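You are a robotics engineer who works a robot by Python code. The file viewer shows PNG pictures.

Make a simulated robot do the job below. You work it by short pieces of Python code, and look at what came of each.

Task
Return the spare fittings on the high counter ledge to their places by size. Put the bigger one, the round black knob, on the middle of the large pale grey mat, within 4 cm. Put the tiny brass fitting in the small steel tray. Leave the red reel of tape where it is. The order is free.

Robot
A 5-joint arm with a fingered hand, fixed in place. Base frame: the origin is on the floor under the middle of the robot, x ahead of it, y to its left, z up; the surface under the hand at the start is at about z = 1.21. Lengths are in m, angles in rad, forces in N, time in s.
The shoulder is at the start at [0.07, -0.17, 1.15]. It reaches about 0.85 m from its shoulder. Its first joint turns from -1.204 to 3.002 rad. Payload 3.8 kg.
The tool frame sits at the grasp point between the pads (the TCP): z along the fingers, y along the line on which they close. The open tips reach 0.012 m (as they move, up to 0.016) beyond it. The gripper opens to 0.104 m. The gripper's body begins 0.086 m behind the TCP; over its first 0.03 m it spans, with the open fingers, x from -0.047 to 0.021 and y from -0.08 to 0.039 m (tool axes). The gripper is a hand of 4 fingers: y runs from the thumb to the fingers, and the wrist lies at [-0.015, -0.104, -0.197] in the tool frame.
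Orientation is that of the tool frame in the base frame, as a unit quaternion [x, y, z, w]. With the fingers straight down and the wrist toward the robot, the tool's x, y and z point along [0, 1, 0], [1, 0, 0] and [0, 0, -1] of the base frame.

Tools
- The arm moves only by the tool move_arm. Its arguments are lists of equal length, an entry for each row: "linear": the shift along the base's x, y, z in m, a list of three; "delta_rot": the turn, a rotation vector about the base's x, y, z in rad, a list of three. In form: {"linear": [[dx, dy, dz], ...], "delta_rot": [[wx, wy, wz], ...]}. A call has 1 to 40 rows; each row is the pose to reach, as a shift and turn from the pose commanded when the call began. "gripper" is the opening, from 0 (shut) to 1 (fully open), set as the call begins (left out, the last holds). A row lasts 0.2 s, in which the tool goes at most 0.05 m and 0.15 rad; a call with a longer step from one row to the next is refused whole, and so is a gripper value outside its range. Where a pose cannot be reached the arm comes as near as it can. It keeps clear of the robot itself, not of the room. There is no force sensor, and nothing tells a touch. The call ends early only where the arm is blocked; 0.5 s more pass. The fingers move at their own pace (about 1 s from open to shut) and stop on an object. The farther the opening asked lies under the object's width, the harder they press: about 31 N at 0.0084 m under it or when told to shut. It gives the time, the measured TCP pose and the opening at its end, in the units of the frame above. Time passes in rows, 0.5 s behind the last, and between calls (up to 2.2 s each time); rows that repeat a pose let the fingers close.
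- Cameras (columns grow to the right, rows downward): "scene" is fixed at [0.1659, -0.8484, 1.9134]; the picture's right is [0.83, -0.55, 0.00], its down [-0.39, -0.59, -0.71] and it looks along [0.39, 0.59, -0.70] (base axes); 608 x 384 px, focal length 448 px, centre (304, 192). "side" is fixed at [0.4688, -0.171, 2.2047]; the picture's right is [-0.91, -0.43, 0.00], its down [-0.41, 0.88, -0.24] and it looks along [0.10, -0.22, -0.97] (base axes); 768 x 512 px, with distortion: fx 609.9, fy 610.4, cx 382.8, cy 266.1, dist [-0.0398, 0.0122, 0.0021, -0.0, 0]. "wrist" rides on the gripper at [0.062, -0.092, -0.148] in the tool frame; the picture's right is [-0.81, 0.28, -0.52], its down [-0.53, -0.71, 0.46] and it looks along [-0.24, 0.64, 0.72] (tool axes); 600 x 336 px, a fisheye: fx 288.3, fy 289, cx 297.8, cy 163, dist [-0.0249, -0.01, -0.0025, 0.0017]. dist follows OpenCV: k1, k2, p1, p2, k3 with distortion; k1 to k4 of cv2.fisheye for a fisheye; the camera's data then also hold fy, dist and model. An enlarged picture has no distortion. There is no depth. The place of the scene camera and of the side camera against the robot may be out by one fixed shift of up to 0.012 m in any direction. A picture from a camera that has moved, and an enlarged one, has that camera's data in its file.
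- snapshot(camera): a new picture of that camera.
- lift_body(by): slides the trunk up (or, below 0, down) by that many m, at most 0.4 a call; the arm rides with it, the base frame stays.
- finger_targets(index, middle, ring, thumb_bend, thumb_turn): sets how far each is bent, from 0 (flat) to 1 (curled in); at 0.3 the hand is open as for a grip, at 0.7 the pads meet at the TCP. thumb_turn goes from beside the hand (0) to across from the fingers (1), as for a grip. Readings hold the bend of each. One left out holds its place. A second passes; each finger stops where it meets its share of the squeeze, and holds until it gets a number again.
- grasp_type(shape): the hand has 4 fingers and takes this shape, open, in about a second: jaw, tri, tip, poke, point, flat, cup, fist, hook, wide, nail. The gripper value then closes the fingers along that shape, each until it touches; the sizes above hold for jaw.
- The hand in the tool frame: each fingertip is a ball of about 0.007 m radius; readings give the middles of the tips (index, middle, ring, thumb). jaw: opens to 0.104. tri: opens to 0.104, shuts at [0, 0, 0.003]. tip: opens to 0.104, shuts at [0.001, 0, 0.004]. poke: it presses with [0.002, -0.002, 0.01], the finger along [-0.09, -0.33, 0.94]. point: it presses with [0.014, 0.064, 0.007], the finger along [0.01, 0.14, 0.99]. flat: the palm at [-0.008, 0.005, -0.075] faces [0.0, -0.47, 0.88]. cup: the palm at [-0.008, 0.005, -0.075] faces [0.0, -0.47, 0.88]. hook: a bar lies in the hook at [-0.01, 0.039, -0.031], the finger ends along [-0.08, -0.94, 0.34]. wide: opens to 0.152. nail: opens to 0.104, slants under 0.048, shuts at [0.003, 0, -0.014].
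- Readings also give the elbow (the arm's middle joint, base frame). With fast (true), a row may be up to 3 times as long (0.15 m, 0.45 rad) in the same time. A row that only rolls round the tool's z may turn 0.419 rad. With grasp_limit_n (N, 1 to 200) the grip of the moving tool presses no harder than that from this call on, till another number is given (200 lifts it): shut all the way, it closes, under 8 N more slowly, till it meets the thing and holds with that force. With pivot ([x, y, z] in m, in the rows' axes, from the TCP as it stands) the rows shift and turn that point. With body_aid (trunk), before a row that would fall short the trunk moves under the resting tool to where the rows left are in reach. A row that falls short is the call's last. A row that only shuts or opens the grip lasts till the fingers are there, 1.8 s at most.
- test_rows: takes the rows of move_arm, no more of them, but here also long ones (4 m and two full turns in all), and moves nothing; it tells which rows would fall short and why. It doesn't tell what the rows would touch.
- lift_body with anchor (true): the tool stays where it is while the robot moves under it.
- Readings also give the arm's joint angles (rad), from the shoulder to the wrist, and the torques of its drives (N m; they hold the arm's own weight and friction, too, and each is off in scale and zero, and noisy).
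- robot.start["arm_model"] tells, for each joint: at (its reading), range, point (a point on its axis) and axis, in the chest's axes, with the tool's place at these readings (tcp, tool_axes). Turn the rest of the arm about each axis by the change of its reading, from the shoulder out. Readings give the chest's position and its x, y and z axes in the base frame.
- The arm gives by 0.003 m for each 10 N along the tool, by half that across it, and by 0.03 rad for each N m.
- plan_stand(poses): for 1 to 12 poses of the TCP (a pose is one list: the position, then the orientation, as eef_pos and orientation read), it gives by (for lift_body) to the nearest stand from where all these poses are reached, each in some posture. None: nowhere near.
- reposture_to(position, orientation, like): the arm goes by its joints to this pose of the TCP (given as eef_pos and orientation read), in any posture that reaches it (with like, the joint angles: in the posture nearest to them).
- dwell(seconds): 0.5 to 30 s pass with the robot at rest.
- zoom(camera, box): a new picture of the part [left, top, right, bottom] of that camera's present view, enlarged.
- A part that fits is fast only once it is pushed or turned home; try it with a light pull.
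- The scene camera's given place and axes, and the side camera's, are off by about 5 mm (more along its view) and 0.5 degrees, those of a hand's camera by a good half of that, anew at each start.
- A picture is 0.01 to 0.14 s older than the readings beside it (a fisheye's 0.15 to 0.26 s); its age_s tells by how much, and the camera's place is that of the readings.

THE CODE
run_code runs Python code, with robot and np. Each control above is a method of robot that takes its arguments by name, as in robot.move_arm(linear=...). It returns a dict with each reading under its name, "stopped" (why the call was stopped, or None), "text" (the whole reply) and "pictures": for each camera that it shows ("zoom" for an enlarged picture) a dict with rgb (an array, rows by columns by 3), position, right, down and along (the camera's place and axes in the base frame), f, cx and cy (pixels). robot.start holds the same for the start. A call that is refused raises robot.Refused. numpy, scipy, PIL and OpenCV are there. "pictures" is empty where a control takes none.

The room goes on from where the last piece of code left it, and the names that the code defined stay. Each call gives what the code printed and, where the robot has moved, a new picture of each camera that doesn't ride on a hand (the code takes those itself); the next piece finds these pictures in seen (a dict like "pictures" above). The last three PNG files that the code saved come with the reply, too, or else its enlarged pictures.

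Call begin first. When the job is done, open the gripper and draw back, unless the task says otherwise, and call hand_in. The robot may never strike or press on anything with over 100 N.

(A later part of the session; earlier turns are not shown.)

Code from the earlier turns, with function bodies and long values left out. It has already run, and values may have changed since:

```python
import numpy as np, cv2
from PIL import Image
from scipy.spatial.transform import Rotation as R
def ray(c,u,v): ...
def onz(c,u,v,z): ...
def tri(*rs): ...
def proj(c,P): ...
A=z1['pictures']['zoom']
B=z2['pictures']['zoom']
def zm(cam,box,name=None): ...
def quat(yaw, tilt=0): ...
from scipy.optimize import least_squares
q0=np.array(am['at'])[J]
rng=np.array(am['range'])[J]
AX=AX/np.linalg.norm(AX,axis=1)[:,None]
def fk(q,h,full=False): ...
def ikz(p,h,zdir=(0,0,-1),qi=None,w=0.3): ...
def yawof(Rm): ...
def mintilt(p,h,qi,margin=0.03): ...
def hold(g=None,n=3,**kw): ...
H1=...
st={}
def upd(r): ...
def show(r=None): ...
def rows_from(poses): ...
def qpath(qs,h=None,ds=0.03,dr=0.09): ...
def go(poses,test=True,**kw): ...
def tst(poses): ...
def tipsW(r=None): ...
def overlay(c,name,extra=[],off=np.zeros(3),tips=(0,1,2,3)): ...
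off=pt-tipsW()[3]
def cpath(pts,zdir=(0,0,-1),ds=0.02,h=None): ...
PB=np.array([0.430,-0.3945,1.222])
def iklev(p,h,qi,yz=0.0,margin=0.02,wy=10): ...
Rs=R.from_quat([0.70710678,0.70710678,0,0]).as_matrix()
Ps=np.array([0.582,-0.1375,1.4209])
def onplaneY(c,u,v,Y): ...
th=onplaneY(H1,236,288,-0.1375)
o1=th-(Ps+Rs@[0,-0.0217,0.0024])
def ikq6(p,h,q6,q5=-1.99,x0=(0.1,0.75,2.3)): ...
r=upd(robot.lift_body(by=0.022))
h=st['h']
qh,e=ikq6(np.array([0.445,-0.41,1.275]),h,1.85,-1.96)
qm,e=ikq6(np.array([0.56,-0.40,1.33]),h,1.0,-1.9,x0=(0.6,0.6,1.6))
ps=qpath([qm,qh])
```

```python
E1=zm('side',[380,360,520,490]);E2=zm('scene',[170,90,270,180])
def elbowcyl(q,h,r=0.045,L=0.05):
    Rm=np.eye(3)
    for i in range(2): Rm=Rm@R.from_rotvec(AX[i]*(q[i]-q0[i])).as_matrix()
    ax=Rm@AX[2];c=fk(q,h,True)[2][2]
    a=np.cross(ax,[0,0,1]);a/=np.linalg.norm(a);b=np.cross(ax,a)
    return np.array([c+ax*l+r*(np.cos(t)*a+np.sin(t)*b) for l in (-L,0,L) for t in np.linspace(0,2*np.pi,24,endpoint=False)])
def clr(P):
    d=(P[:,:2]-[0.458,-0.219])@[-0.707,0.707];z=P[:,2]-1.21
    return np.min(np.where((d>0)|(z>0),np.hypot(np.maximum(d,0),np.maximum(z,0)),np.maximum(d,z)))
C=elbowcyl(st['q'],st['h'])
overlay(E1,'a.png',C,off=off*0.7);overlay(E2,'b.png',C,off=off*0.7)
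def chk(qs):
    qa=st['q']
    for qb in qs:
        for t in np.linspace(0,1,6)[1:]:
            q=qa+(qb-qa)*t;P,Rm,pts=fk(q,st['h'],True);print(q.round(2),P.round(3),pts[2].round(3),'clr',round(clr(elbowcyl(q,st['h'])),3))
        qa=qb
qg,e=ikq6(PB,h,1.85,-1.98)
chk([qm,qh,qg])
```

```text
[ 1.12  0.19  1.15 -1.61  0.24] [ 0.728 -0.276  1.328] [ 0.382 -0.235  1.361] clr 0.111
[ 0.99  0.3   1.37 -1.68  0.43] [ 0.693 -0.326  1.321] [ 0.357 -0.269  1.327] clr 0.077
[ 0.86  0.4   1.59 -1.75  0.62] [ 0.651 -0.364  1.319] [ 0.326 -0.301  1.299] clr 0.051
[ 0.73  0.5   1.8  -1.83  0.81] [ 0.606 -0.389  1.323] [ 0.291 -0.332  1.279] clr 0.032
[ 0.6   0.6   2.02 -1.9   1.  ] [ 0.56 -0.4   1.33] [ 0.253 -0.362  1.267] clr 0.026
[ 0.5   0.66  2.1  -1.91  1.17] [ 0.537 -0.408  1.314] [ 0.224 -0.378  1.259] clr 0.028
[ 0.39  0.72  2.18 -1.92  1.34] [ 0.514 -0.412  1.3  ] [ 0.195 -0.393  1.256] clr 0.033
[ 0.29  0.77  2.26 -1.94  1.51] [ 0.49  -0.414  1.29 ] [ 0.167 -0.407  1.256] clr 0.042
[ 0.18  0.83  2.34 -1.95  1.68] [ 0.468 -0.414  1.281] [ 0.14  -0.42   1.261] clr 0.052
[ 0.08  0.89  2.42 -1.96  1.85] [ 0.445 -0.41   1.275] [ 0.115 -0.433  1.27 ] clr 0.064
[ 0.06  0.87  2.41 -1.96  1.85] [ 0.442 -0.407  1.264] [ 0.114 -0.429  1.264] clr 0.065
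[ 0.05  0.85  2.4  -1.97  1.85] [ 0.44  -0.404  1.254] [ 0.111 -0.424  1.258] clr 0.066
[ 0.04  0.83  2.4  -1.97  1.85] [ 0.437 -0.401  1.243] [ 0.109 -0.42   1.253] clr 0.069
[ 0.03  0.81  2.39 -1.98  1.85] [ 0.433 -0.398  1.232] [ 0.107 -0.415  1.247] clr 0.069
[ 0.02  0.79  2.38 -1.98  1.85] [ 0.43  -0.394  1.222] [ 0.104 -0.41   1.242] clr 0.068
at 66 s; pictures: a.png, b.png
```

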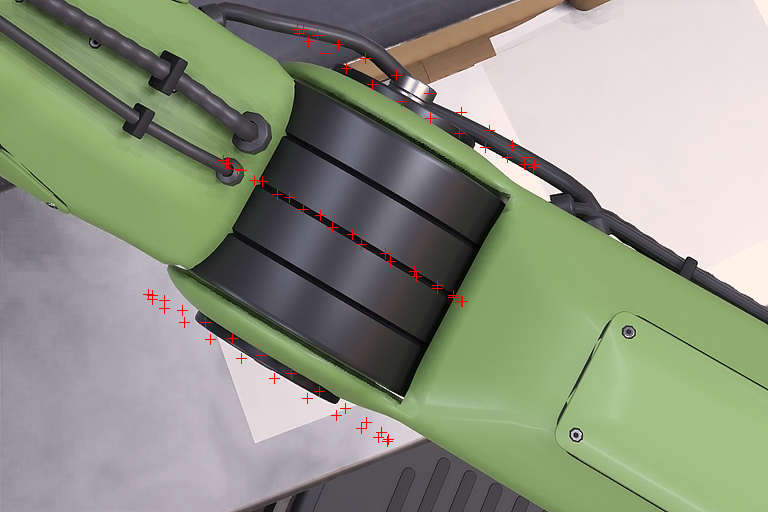

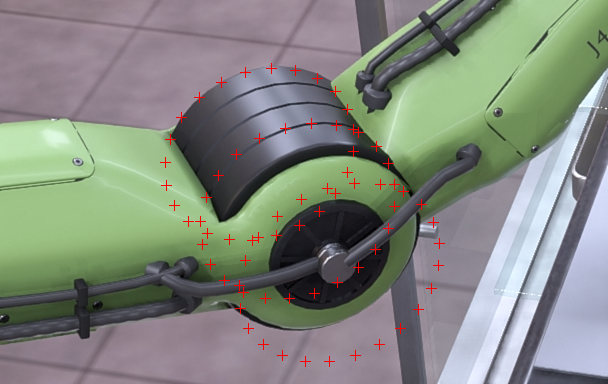

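```python
qm,e=ikq6(np.array([0.565,-0.45,1.355]),h,1.0,-1.9,x0=(0.6,0.6,1.6))
chk([qm,qh])
ps=qpath([qm,qh],ds=0.025,dr=0.08);tst(ps)
go(ps+[ps[-1]])
print(fk(st['q'],st['h'])[0],tipsW())
Z1=zm('scene',[255,200,345,290]);overlay(Z1,'a.png',off=off,tips=(0,3))
Z2=zm('side',[410,260,500,330]);overlay(Z2,'b.png',off=off,tips=(0,3))
Z3=zm('wrist',[200,130,380,330]);overlay(Z3,'c.png',[[0.430,-0.3945,1.224]],tips=(0,3))
```

```text
[ 1.13  0.21  1.13 -1.61  0.24] [ 0.728 -0.286  1.332] [ 0.383 -0.24   1.367] clr 0.117
[ 1.02  0.32  1.32 -1.68  0.43] [ 0.694 -0.345  1.329] [ 0.36  -0.278  1.339] clr 0.086
[ 0.91  0.44  1.51 -1.75  0.62] [ 0.653 -0.394  1.332] [ 0.331 -0.314  1.317] clr 0.058
[ 0.8   0.56  1.7  -1.83  0.81] [ 0.609 -0.429  1.341] [ 0.298 -0.349  1.302] clr 0.039
[ 0.69  0.67  1.89 -1.9   1.  ] [ 0.565 -0.45   1.355] [ 0.263 -0.381  1.296] clr 0.029
[ 0.57  0.72  2.   -1.91  1.17] [ 0.543 -0.448  1.334] [ 0.233 -0.392  1.281] clr 0.023
[ 0.45  0.76  2.1  -1.92  1.34] [ 0.52  -0.443  1.316] [ 0.203 -0.403  1.271] clr 0.027
[ 0.32  0.8   2.21 -1.94  1.51] [ 0.496 -0.435  1.3  ] [ 0.173 -0.414  1.266] clr 0.039
[ 0.2   0.85  2.31 -1.95  1.68] [ 0.471 -0.424  1.287] [ 0.143 -0.424  1.266] clr 0.052
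[ 0.08  0.89  2.42 -1.96  1.85] [ 0.445 -0.41   1.275] [ 0.115 -0.433  1.27 ] clr 0.064
every row is in reach
fingertips at the last pose, as now bent (base frame): [[0.448, -0.435, 1.278], [0.411, -0.402, 1.31], [0.393, -0.399, 1.307], [0.445, -0.385, 1.269]]
p [0.4443, -0.4081, 1.276] z [ 0.562 -0.132 -0.817] y [ 0.06  -0.978  0.199] w 0.0344 h 1.4807 stopped None
  q [0.073, 0.887, 0.0, 2.428, 0.0, -1.969, 1.843] tq [9.77, 11.91, -0.03, 2.81, -0.04, 0.55, 0.28] elbow [0.1156, -0.4321, 1.2741] tips [0.0002, 0.0248, 0.0039] [0.0001, -0.026, 0.0034]
[ 0.4425 -0.4075  1.2748] [[ 0.4481 -0.4328  1.2779]
 [ 0.4107 -0.4002  1.3084]
 [ 0.3921 -0.3979  1.3065]
 [ 0.4447 -0.3831  1.2681]]
at 71 s; pictures: scene, side, a.png, b.png, c.png
```

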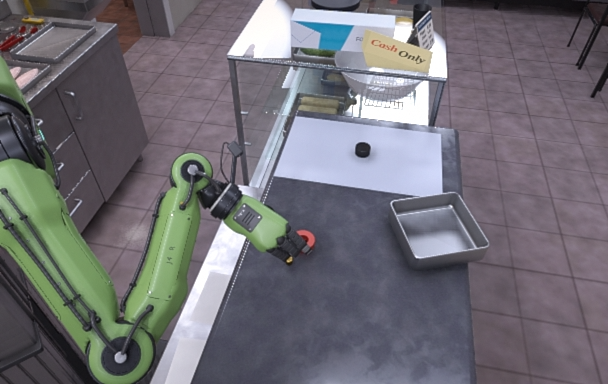

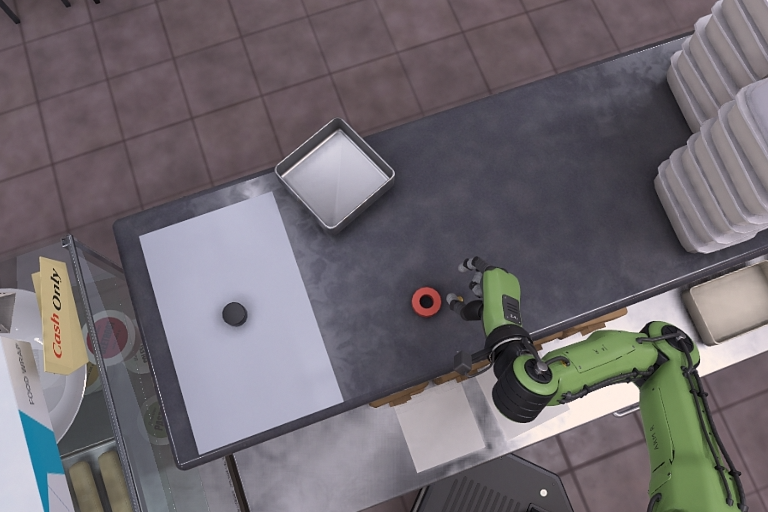

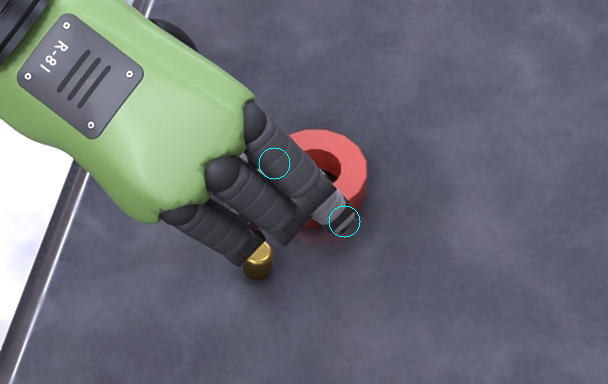

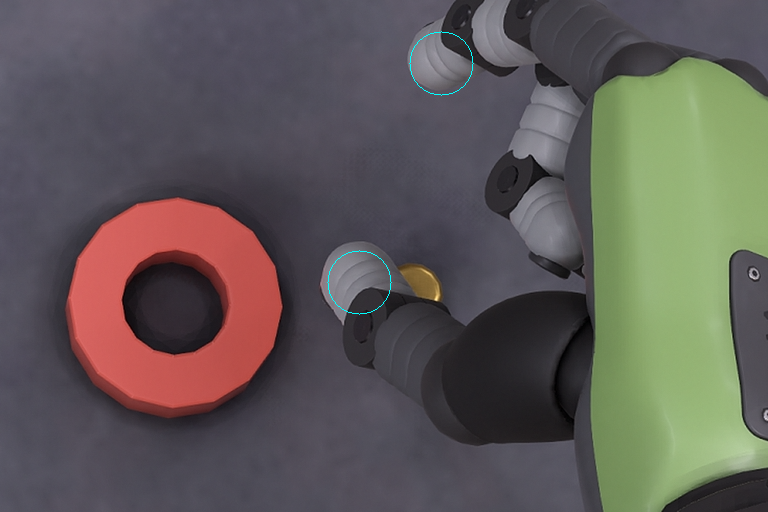

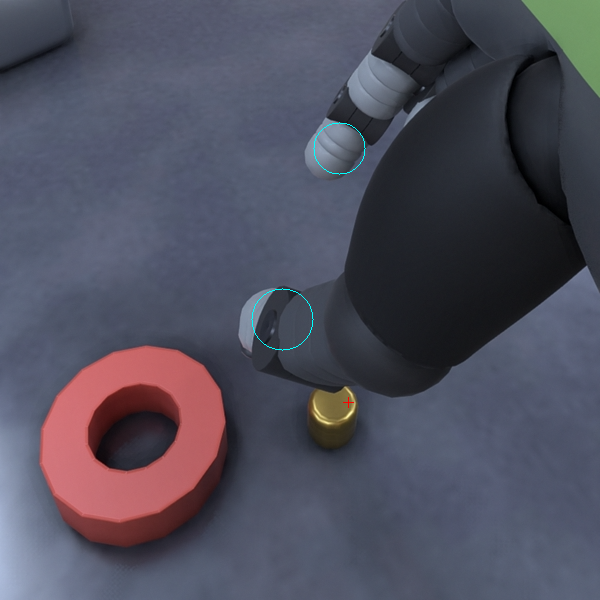

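```python
T=tipsW()
p,e=tri(ray(Z1,342,218),ray(Z2,441,57));print('index',p-T[0],e)
print('side thumb',onz(Z2,358,277,T[3][2]+off[2])-T[3],'side index',onz(Z2,441,57,T[0][2]+off[2])-T[0])
# wrist correction: small rotation from tip observation
def rotfix(c,P,uv):
    o,d=ray(c,*uv);t=(P-o)/np.linalg.norm(P-o);ax=np.cross(d,t);return R.from_rotvec(ax)
def rayw(c,u,v,Rf):
    o,d=ray(c,u,v);return o,Rf.apply(d)
Rf=rotfix(Z3,T[0],(332,153));print(Rf.as_rotvec())
def rayo(c,u,v,of):
    o,d=ray(c,u,v);return o-of,d
oi=p-T[0]
oS=np.zeros(3);
def shiftfix(c,P,uv):
    o,d=ray(c,*uv);return o+d*((P-o)@d)-P
oS=shiftfix(Z1,T[0],(342,218));oD=shiftfix(Z2,T[0],(441,57));print(oS,oD)
rb=[rayw(Z3,333,403,Rf),rayo(B,228.5,271,oi),rayo(A,503,254,oi)]
print('brass top',tri(*rb));print(tri(rb[0],rb[1]),tri(rb[0],rb[2]))
for z in (1.222,1.226,1.23): 
    print(z,[ (o+d*(z-o[2])/d[2]) for o,d in rb])
rt=[rayw(Z3,133,431,Rf),rayo(B,323,137,oi),rayo(A,226,267,oi)]
print('tape top',tri(*rt))
```

```text
index [ 0.0035 -0.0012 -0.0113] [np.float64(0.0007588220648363315), np.float64(0.0007588220648362548)]
side thumb [ 0.0042 -0.0019 -0.0137] side index [ 0.0041 -0.0023 -0.0137]
[-0.0081  0.0039 -0.0069]
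[-0.0005 -0.0057 -0.0039] [ 0.0044  0.0015 -0.0005]
brass top (array([ 0.4309, -0.3941,  1.2253]), [np.float64(0.0012106704739120865), np.float64(0.0025933553564312086), np.float64(0.0015653196012119744)])
(array([ 0.4303, -0.3935,  1.2254]), [np.float64(0.00185067287983219), np.float64(0.0018506728798322774)]) (array([ 0.4323, -0.3956,  1.2231]), [np.float64(0.00023431588434303174), np.float64(0.00023431588434307256)])
1.222 [array([ 0.4326, -0.3961,  1.222 ]), array([ 0.4297, -0.3913,  1.222 ]), array([ 0.432 , -0.3959,  1.222 ])]
1.226 [array([ 0.432 , -0.3938,  1.226 ]), array([ 0.4281, -0.3939,  1.226 ]), array([ 0.4321, -0.395 ,  1.226 ])]
1.23 [array([ 0.4315, -0.3914,  1.23  ]), array([ 0.4266, -0.3965,  1.23  ]), array([ 0.4323, -0.3941,  1.23  ])]
tape top (array([ 0.478 , -0.3689,  1.2255]), [np.float64(0.00016975023999797175), np.float64(0.0018561767867570848), np.float64(0.0019159988741394981)])
at 71 s; pictures: none, as the robot has not moved
```

```python
MID=np.array([0.0003,-0.0003,0.0036])
def dmodel():
    return st['p']-fk(st['q'],st['h'])[0]
def pose_mid(pm,q6,q5=-1.975):
    d=dmodel();h=st['h']
    def f(x):
        P,Rm=fk(np.r_[x,q5,q6],h);return P+d+Rm@MID-pm
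    r=least_squares(f,st['q'][:3]);q=np.r_[r.x,q5,q6];P,Rm=fk(q,h)
    return P+d,Rm,q
def midW(): return st['p']+st['R']@MID
def path_mid(pm,q6,q5=-1.975,ds=0.006):
    a=midW();pm=np.array(pm,float);n=int(max(1,np.ceil(np.linalg.norm(pm-a)/ds),np.ceil(abs(q6-st['q'][4])/0.06)))
    out=[]
    for t in np.linspace(0,1,n+1)[1:]:
        P,Rm,q=pose_mid(a+(pm-a)*t,st['q'][4]+(q6-st['q'][4])*t,st['q'][3]+(q5-st['q'][3])*t);out.append((P,Rm))
    print('goal q',q.round(3),'clr',round(clr(elbowcyl(q,st['h'])),3))
    return out
ps=path_mid([0.4318,-0.395,1.238],1.93);tst(ps)
go(ps+[ps[-1]]);print(midW(),tipsW())
def look():
    global Z1,Z2,Z3
    Z1=zm('scene',[260,225,330,290]);overlay(Z1,'a.png',off=oi,tips=(0,3))
    Z2=zm('side',[415,265,505,335]);overlay(Z2,'b.png',off=oi,tips=(0,3))
    Z3=zm('wrist',[230,150,350,290]);overlay(Z3,'c.png',[[0.4318,-0.395,1.225]],tips=(0,3))
look()
```

```text
goal q [ 0.001  0.834  2.435 -1.975  1.93 ] clr 0.074
every row is in reach
fingertips at the last pose, as now bent (base frame): [[0.432, -0.422, 1.241], [0.397, -0.39, 1.276], [0.379, -0.387, 1.273], [0.431, -0.371, 1.236]]
p [0.4287, -0.3958, 1.2414] z [ 0.545 -0.085 -0.834] y [ 0.015 -0.994  0.111] w 0.0344 h 1.4819 stopped None
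  q [0.005, 0.834, 0.0, 2.433, 0.0, -1.977, 1.929] tq [9.67, 11.36, -0.2, 3.79, 0.0, 0.57, 0.16] elbow [0.102, -0.4218, 1.2515] tips [0.0002, 0.0248, 0.0039] [0.0001, -0.026, 0.0034]
[ 0.4309 -0.3958  1.2385] [[ 0.4314 -0.4208  1.241 ]
 [ 0.3959 -0.3892  1.2749]
 [ 0.3774 -0.386   1.2736]
 [ 0.4302 -0.3702  1.2357]]
at 73 s; pictures: scene, side, a.png, b.png, c.png
```

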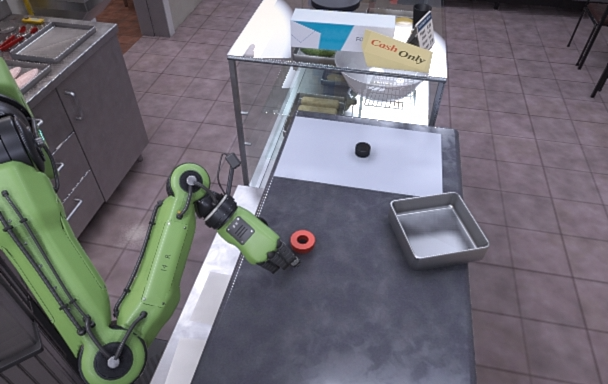

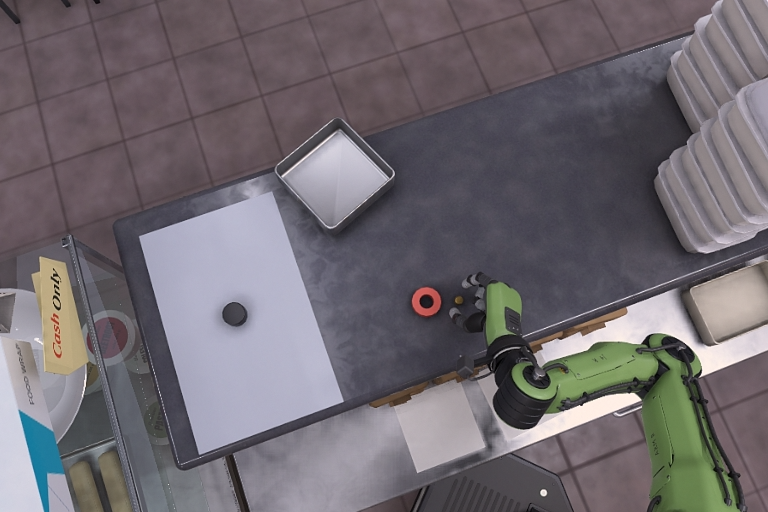

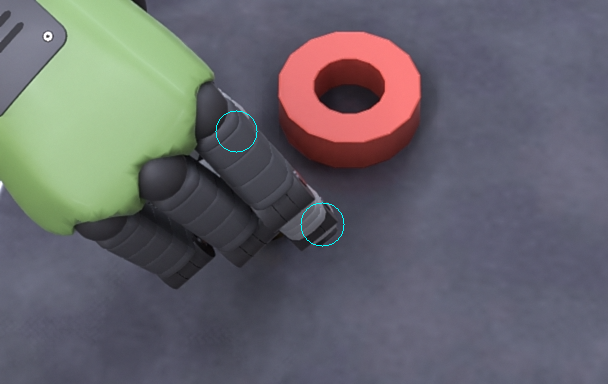

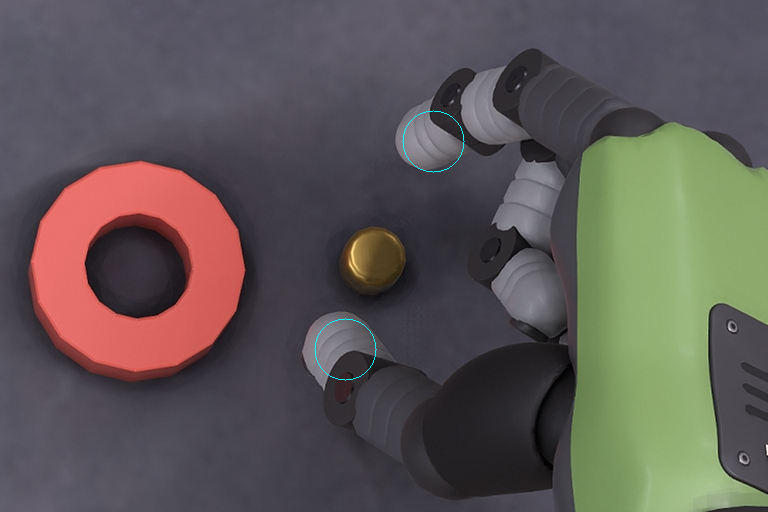

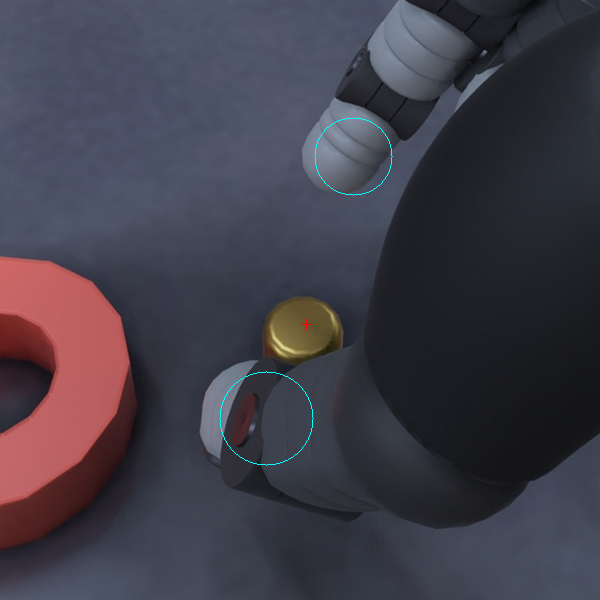

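```python
r=upd(hold(0.28));print(r['width'],r['fingertips'])
ps=path_mid([0.4315,-0.395,1.2245],2.03,ds=0.004);tst(ps)
go(ps+[ps[-1]]);print(midW(),tipsW())
look()
```

```text
0.0303 [[0.0007, 0.0224, 0.0037], [-0.0081, -0.0037, -0.0473], [-0.0249, -0.007, -0.0556], [0.0004, -0.0232, 0.003]]
goal q [-0.006  0.801  2.406 -1.975  2.03 ] clr 0.072
every row is in reach
fingertips at the last pose, as now bent (base frame): [[0.431, -0.418, 1.225], [0.397, -0.388, 1.261], [0.379, -0.384, 1.258], [0.434, -0.373, 1.224]]
p [0.43, -0.3949, 1.2255] z [ 0.574 -0.063 -0.816] y [-0.068 -0.997  0.029] w 0.0303 h 1.4819 stopped None
  q [-0.007, 0.801, 0.0, 2.403, 0.0, -1.969, 2.033] tq [8.33, 10.85, 0.13, 3.63, 0.0, 0.65, 0.24] elbow [0.0997, -0.4138, 1.2465] tips [0.0007, 0.0224, 0.0037] [0.0004, -0.0232, 0.003]
[ 0.4323 -0.3948  1.2227] [[ 0.4312 -0.4175  1.2235]
 [ 0.3965 -0.3879  1.2593]
 [ 0.3782 -0.3835  1.2563]
 [ 0.4336 -0.372   1.2226]]
at 75 s; pictures: scene, side, a.png, b.png, c.png
```

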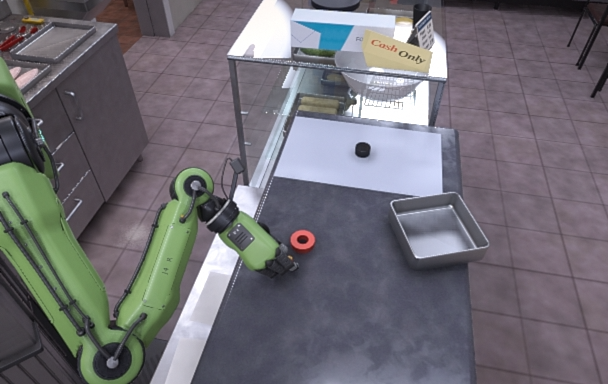

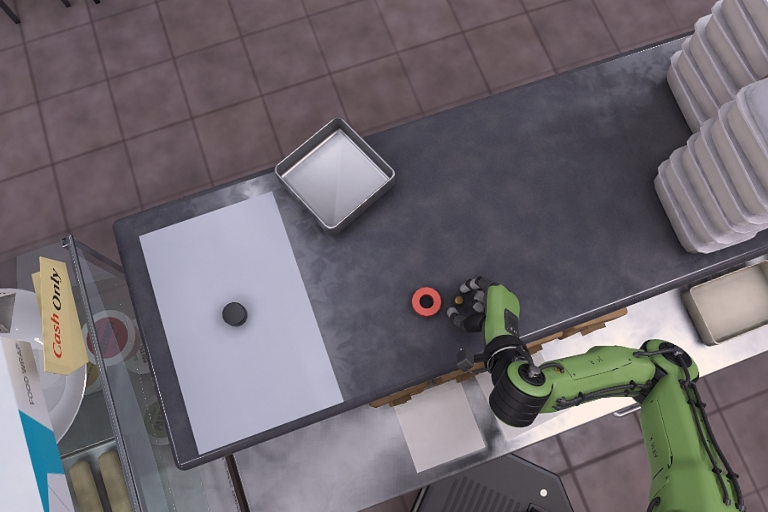

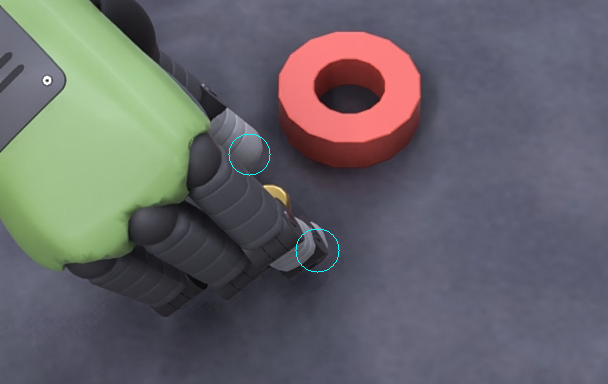

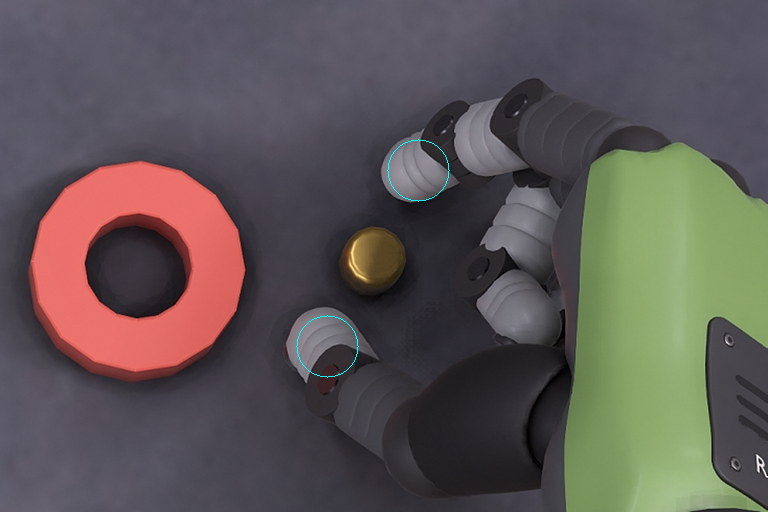

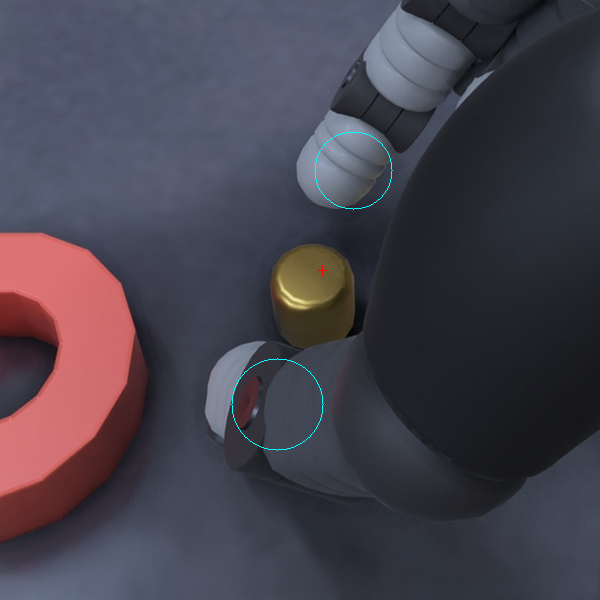

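```python
def nudge(d,n=2,**kw):
    r=upd(robot.move_arm(linear=[list(map(float,np.array(d)*min(1,(i+1)/n))) for i in range(n+1)],delta_rot=[[0,0,0]]*(n+1),**kw));show();print('mid',midW(),st['r']['bend'])
nudge([-0.0018,0,-0.002])
look()
```

```text
p [0.43, -0.394, 1.2259] z [ 0.574 -0.063 -0.817] y [-0.068 -0.997  0.029] w 0.0303 h 1.4819 stopped None
  q [-0.012, 0.803, 0.0, 2.407, 0.0, -1.969, 2.037] tq [7.78, 11.79, 0.35, 3.51, -0.04, 0.69, 0.31] elbow [0.0953, -0.4166, 1.2439] tips [0.0007, 0.0224, 0.0037] [0.0004, -0.0232, 0.003]
mid [ 0.4323 -0.3939  1.2231] [0.58, 0.93, 0.95, 0.58, 1.0]
at 76 s; pictures: scene, side, a.png, b.png, c.png
```

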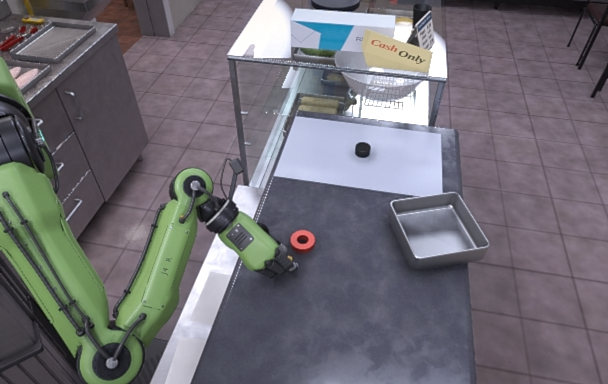

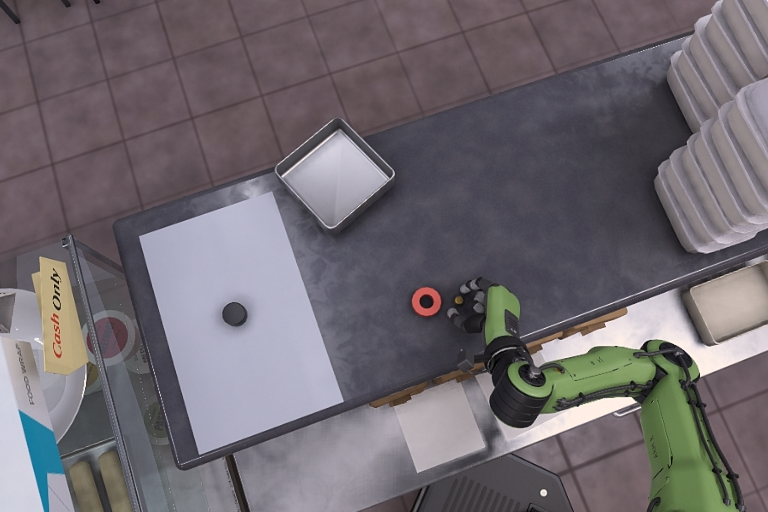

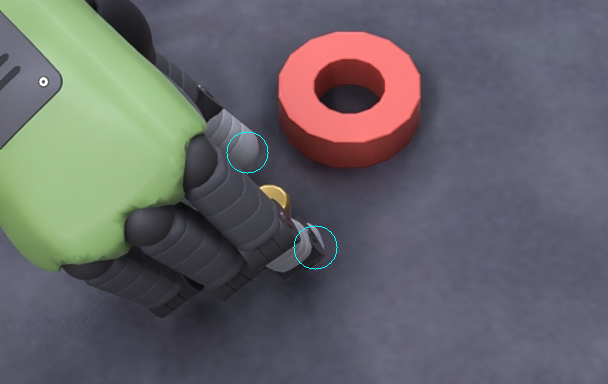

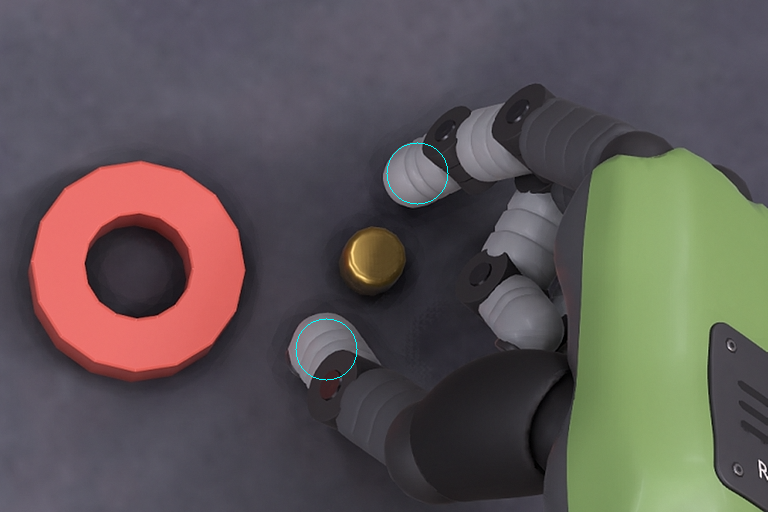

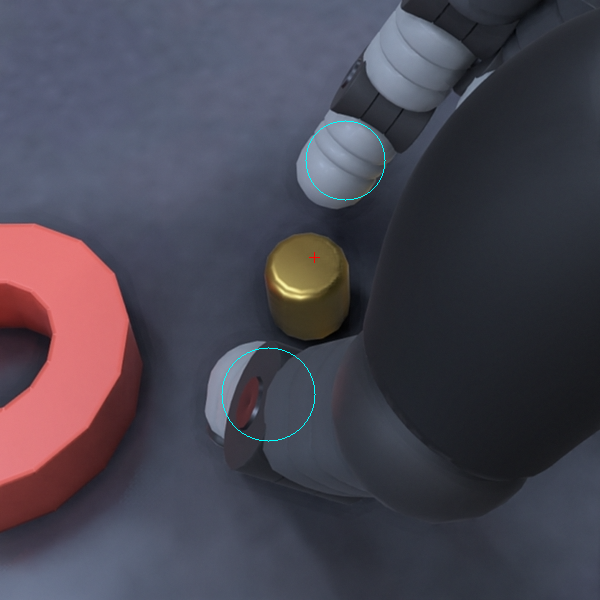

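```python
def rel(bs,bw,ixs,ixw,ths):
    pb,e1=tri(ray(Z2,*bs),ray(Z3,*bw));pi_,e2=tri(ray(Z2,*ixs),ray(Z3,*ixw))
    T=tipsW();pt=onz(Z2,*ths,pi_[2]+T[3][2]-T[0][2])
    print('brass top',pb,e1,'index',pi_,e2,'thumb',pt);print('mid - brass top',(pi_+pt)/2-pb)
rel((375,255),(306,260),(417,173),(338,167),(326,349))
# brass height from wrist
P=onz(Z3,306,260,1.225);print(P, 'dia',np.linalg.norm(onz(Z3,265,275,1.222)-onz(Z3,350,275,1.222)))
p,e=tri((P,np.array([0,0,1.])),ray(Z3,310,303));print('bottom centre approx',p,e)
```

```text
brass top [ 0.4347 -0.395   1.2224] [np.float64(0.0014571977039917533), np.float64(0.0014571977039917446)] index [ 0.4337 -0.4163  1.2212] [np.float64(0.0012423902410259621), np.float64(0.0012423902410258578)] thumb [ 0.4373 -0.3705  1.2203]
mid - brass top [ 0.0008  0.0016 -0.0016]
[ 0.433  -0.3942  1.225 ] dia 0.013999098962765988
bottom centre approx [ 0.433  -0.3942  1.212 ] [np.float64(9.78101866119142e-06), np.float64(9.781018661253207e-06)]
at 76 s; pictures: none, as the robot has not moved
```

```python
nudge([-0.0006,-0.0012,-0.0035],n=3)
look()
```

```text
p [0.4273, -0.3953, 1.2227] z [ 0.574 -0.063 -0.817] y [-0.068 -0.997  0.029] w 0.028 h 1.482 stopped None
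  q [-0.028, 0.808, 0.0, 2.403, 0.0, -1.953, 2.049] tq [7.28, 10.63, -0.06, 3.12, -0.01, 0.41, 0.1] elbow [0.095, -0.415, 1.246] tips [0.0007, 0.0224, 0.0037] [0.0015, -0.0221, 0.0032]
mid [ 0.4296 -0.3952  1.2199] [0.58, 0.93, 0.95, 0.6, 1.0]
at 77 s; pictures: scene, side, a.png, b.png, c.png
```

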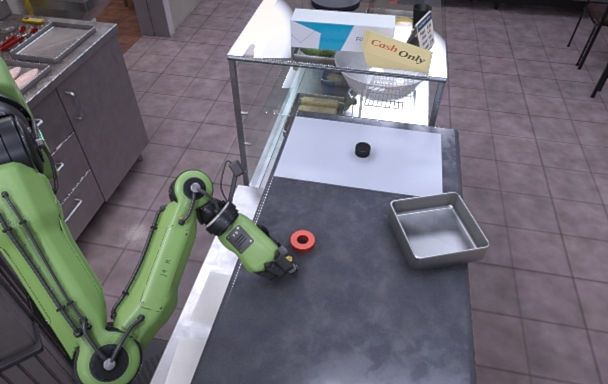

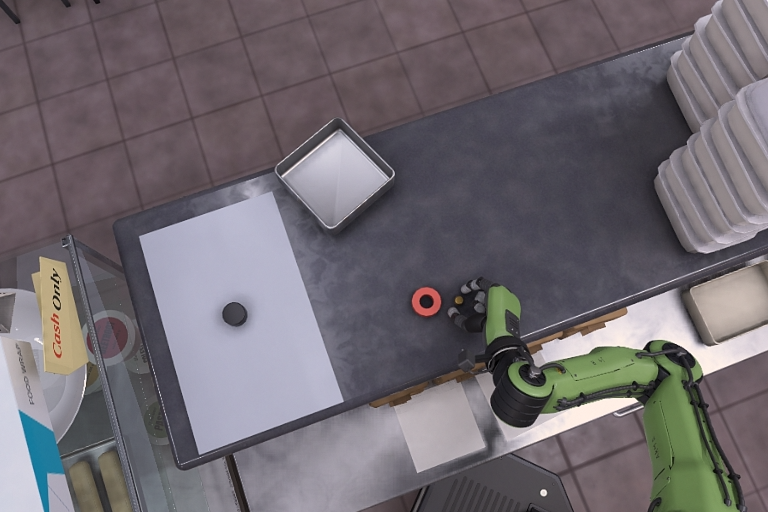

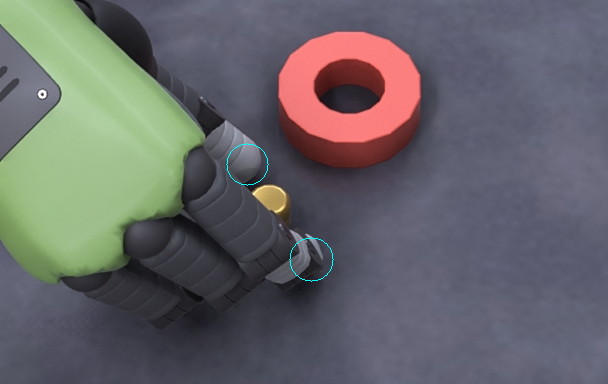

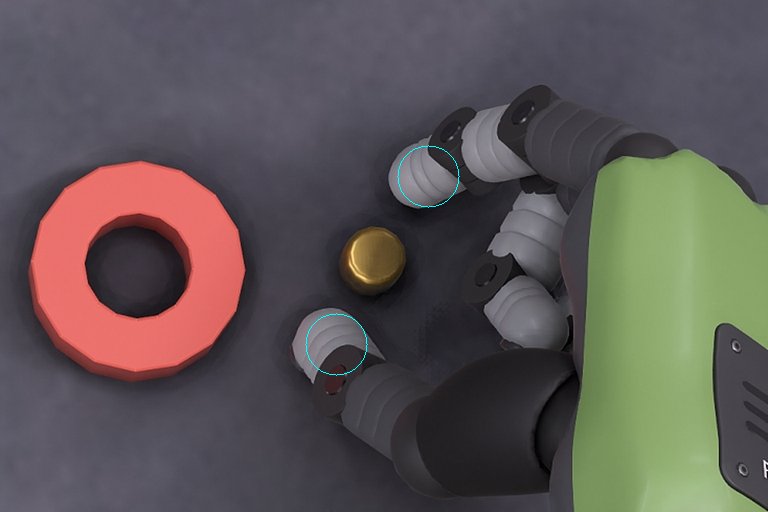

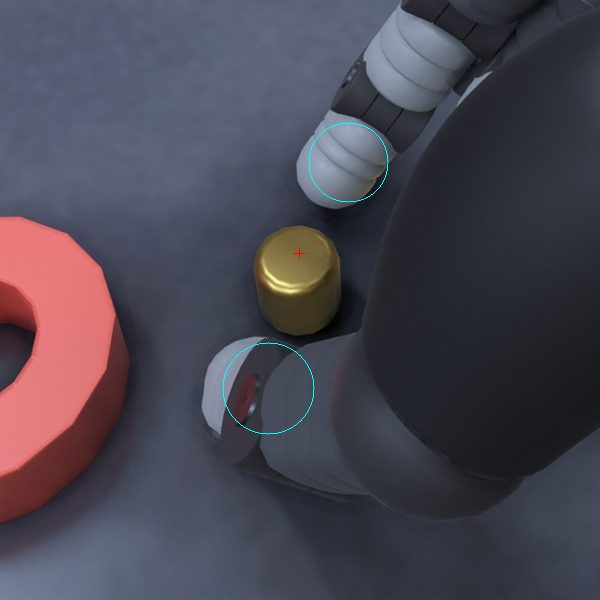

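```python
nudge([0.0003,0,0.0005],n=1)
r=upd(hold(0.0,n=8,grasp_limit_n=6));show();print(r['bend'])
look()
```

```text
p [0.4275, -0.3955, 1.2226] z [ 0.577 -0.063 -0.814] y [-0.07  -0.997  0.028] w 0.029 h 1.4819 stopped None
  q [-0.028, 0.81, 0.0, 2.403, 0.0, -1.951, 2.051] tq [6.8, 10.09, 0.01, 2.5, 0.04, 0.34, 0.05] elbow [0.095, -0.415, 1.246] tips [0.0007, 0.0224, 0.0037] [0.0015, -0.0221, 0.0032]
mid [ 0.4298 -0.3954  1.2198] [0.58, 0.93, 0.95, 0.59, 1.0]
p [0.4282, -0.3956, 1.2232] z [ 0.574 -0.065 -0.817] y [-0.07  -0.997  0.03 ] w 0.0002 h 1.4819 stopped None
  q [-0.028, 0.81, 0.0, 2.398, 0.0, -1.95, 2.049] tq [7.45, 10.97, -0.2, 3.29, -0.05, 0.36, 0.15] elbow [0.095, -0.415, 1.246] tips [0.0019, 0.0052, 0.0034] [0.0012, -0.0057, 0.003]
[0.69, 0.99, 1.0, 0.7, 1.0]
at 81 s; pictures: scene, side, a.png, b.png, c.png
```

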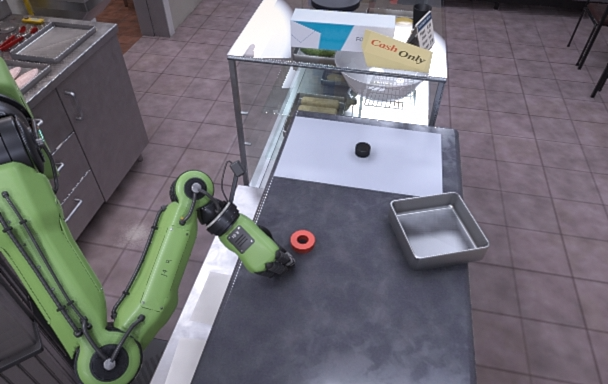

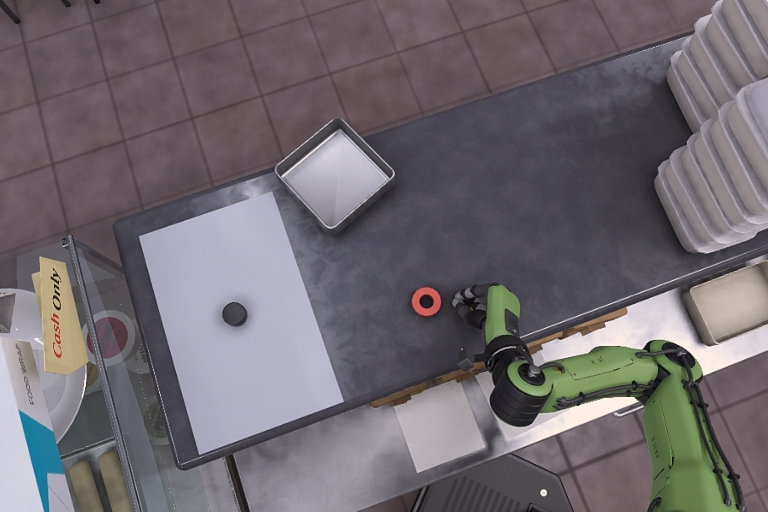

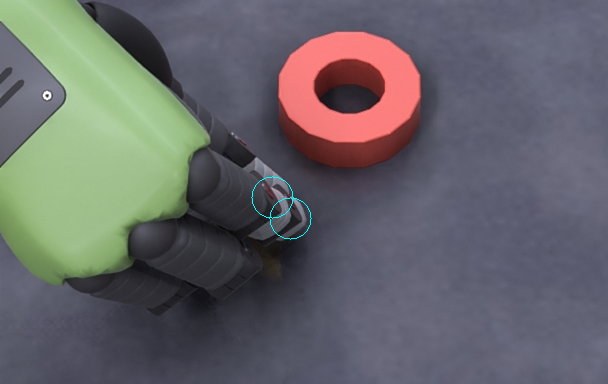

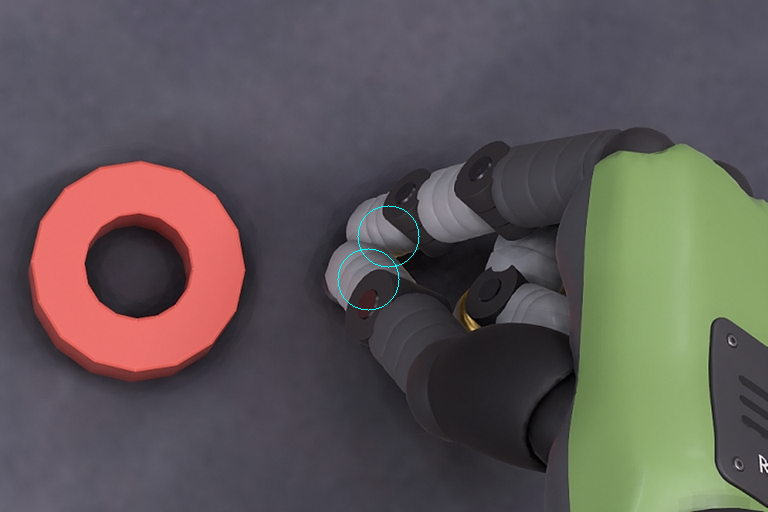

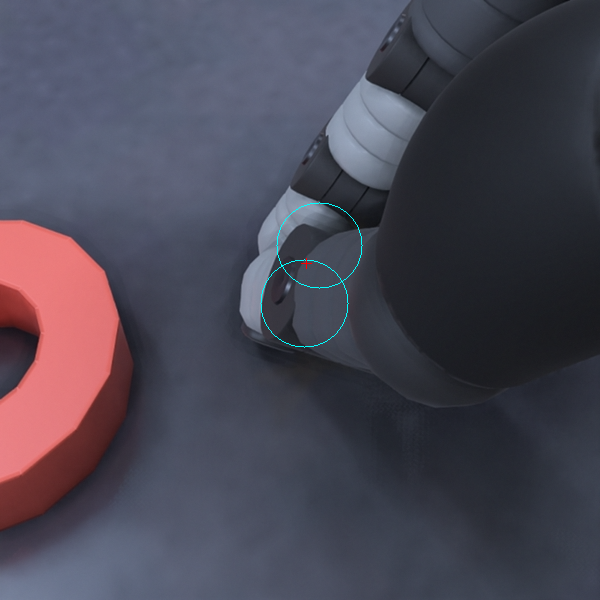

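```python
m=midW()
ps=path_mid([m[0]+0.002,m[1],1.25],1.95,ds=0.005);go(ps)
r=upd(hold(0.4));
ps=path_mid([0.47,-0.42,1.29],1.75,q5=-1.95,ds=0.012);tst(ps);go(ps)
Z1=zm('scene',[240,235,310,290],'a.png')
Z2=zm('side',[425,270,515,340],'b.png')
Z3=robot.snapshot(camera='wrist')['pictures']['wrist'];Image.fromarray(Z3['rgb']).resize((1200,672),Image.LANCZOS).save('c.png')
```

```text
goal q [ 0.01   0.854  2.447 -1.975  1.95 ] clr 0.072
p [0.4297, -0.3979, 1.2522] z [ 0.568 -0.096 -0.817] y [ 0.006 -0.993  0.121] w 0.0002 h 1.4819 stopped None
  q [0.009, 0.855, 0.0, 2.449, 0.0, -1.979, 1.953] tq [7.83, 12.12, 0.16, 3.5, -0.01, 0.62, 0.32] elbow [0.1031, -0.4245, 1.2602] tips [0.0019, 0.0052, 0.0034] [0.0003, -0.0038, 0.0028]
goal q [ 0.181  0.857  2.348 -1.95   1.75 ] clr 0.054
every row is in reach
fingertips at the last pose, as now bent (base frame): [[0.473, -0.447, 1.294], [0.434, -0.41, 1.325], [0.416, -0.409, 1.323], [0.468, -0.391, 1.284]]
p [0.469, -0.4183, 1.2919] z [ 0.559 -0.136 -0.818] y [ 0.064 -0.976  0.206] w 0.0396 h 1.4819 stopped None
  q [0.188, 0.852, 0.0, 2.34, 0.0, -1.953, 1.742] tq [11.24, 12.36, 0.18, 2.99, 0.04, 0.83, 0.33] elbow [0.1427, -0.424, 1.2662] tips [0.0, 0.0285, 0.0044] [0.0, -0.0292, 0.0033]
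at 86 s; pictures: scene, side, a.png, b.png, c.png
```

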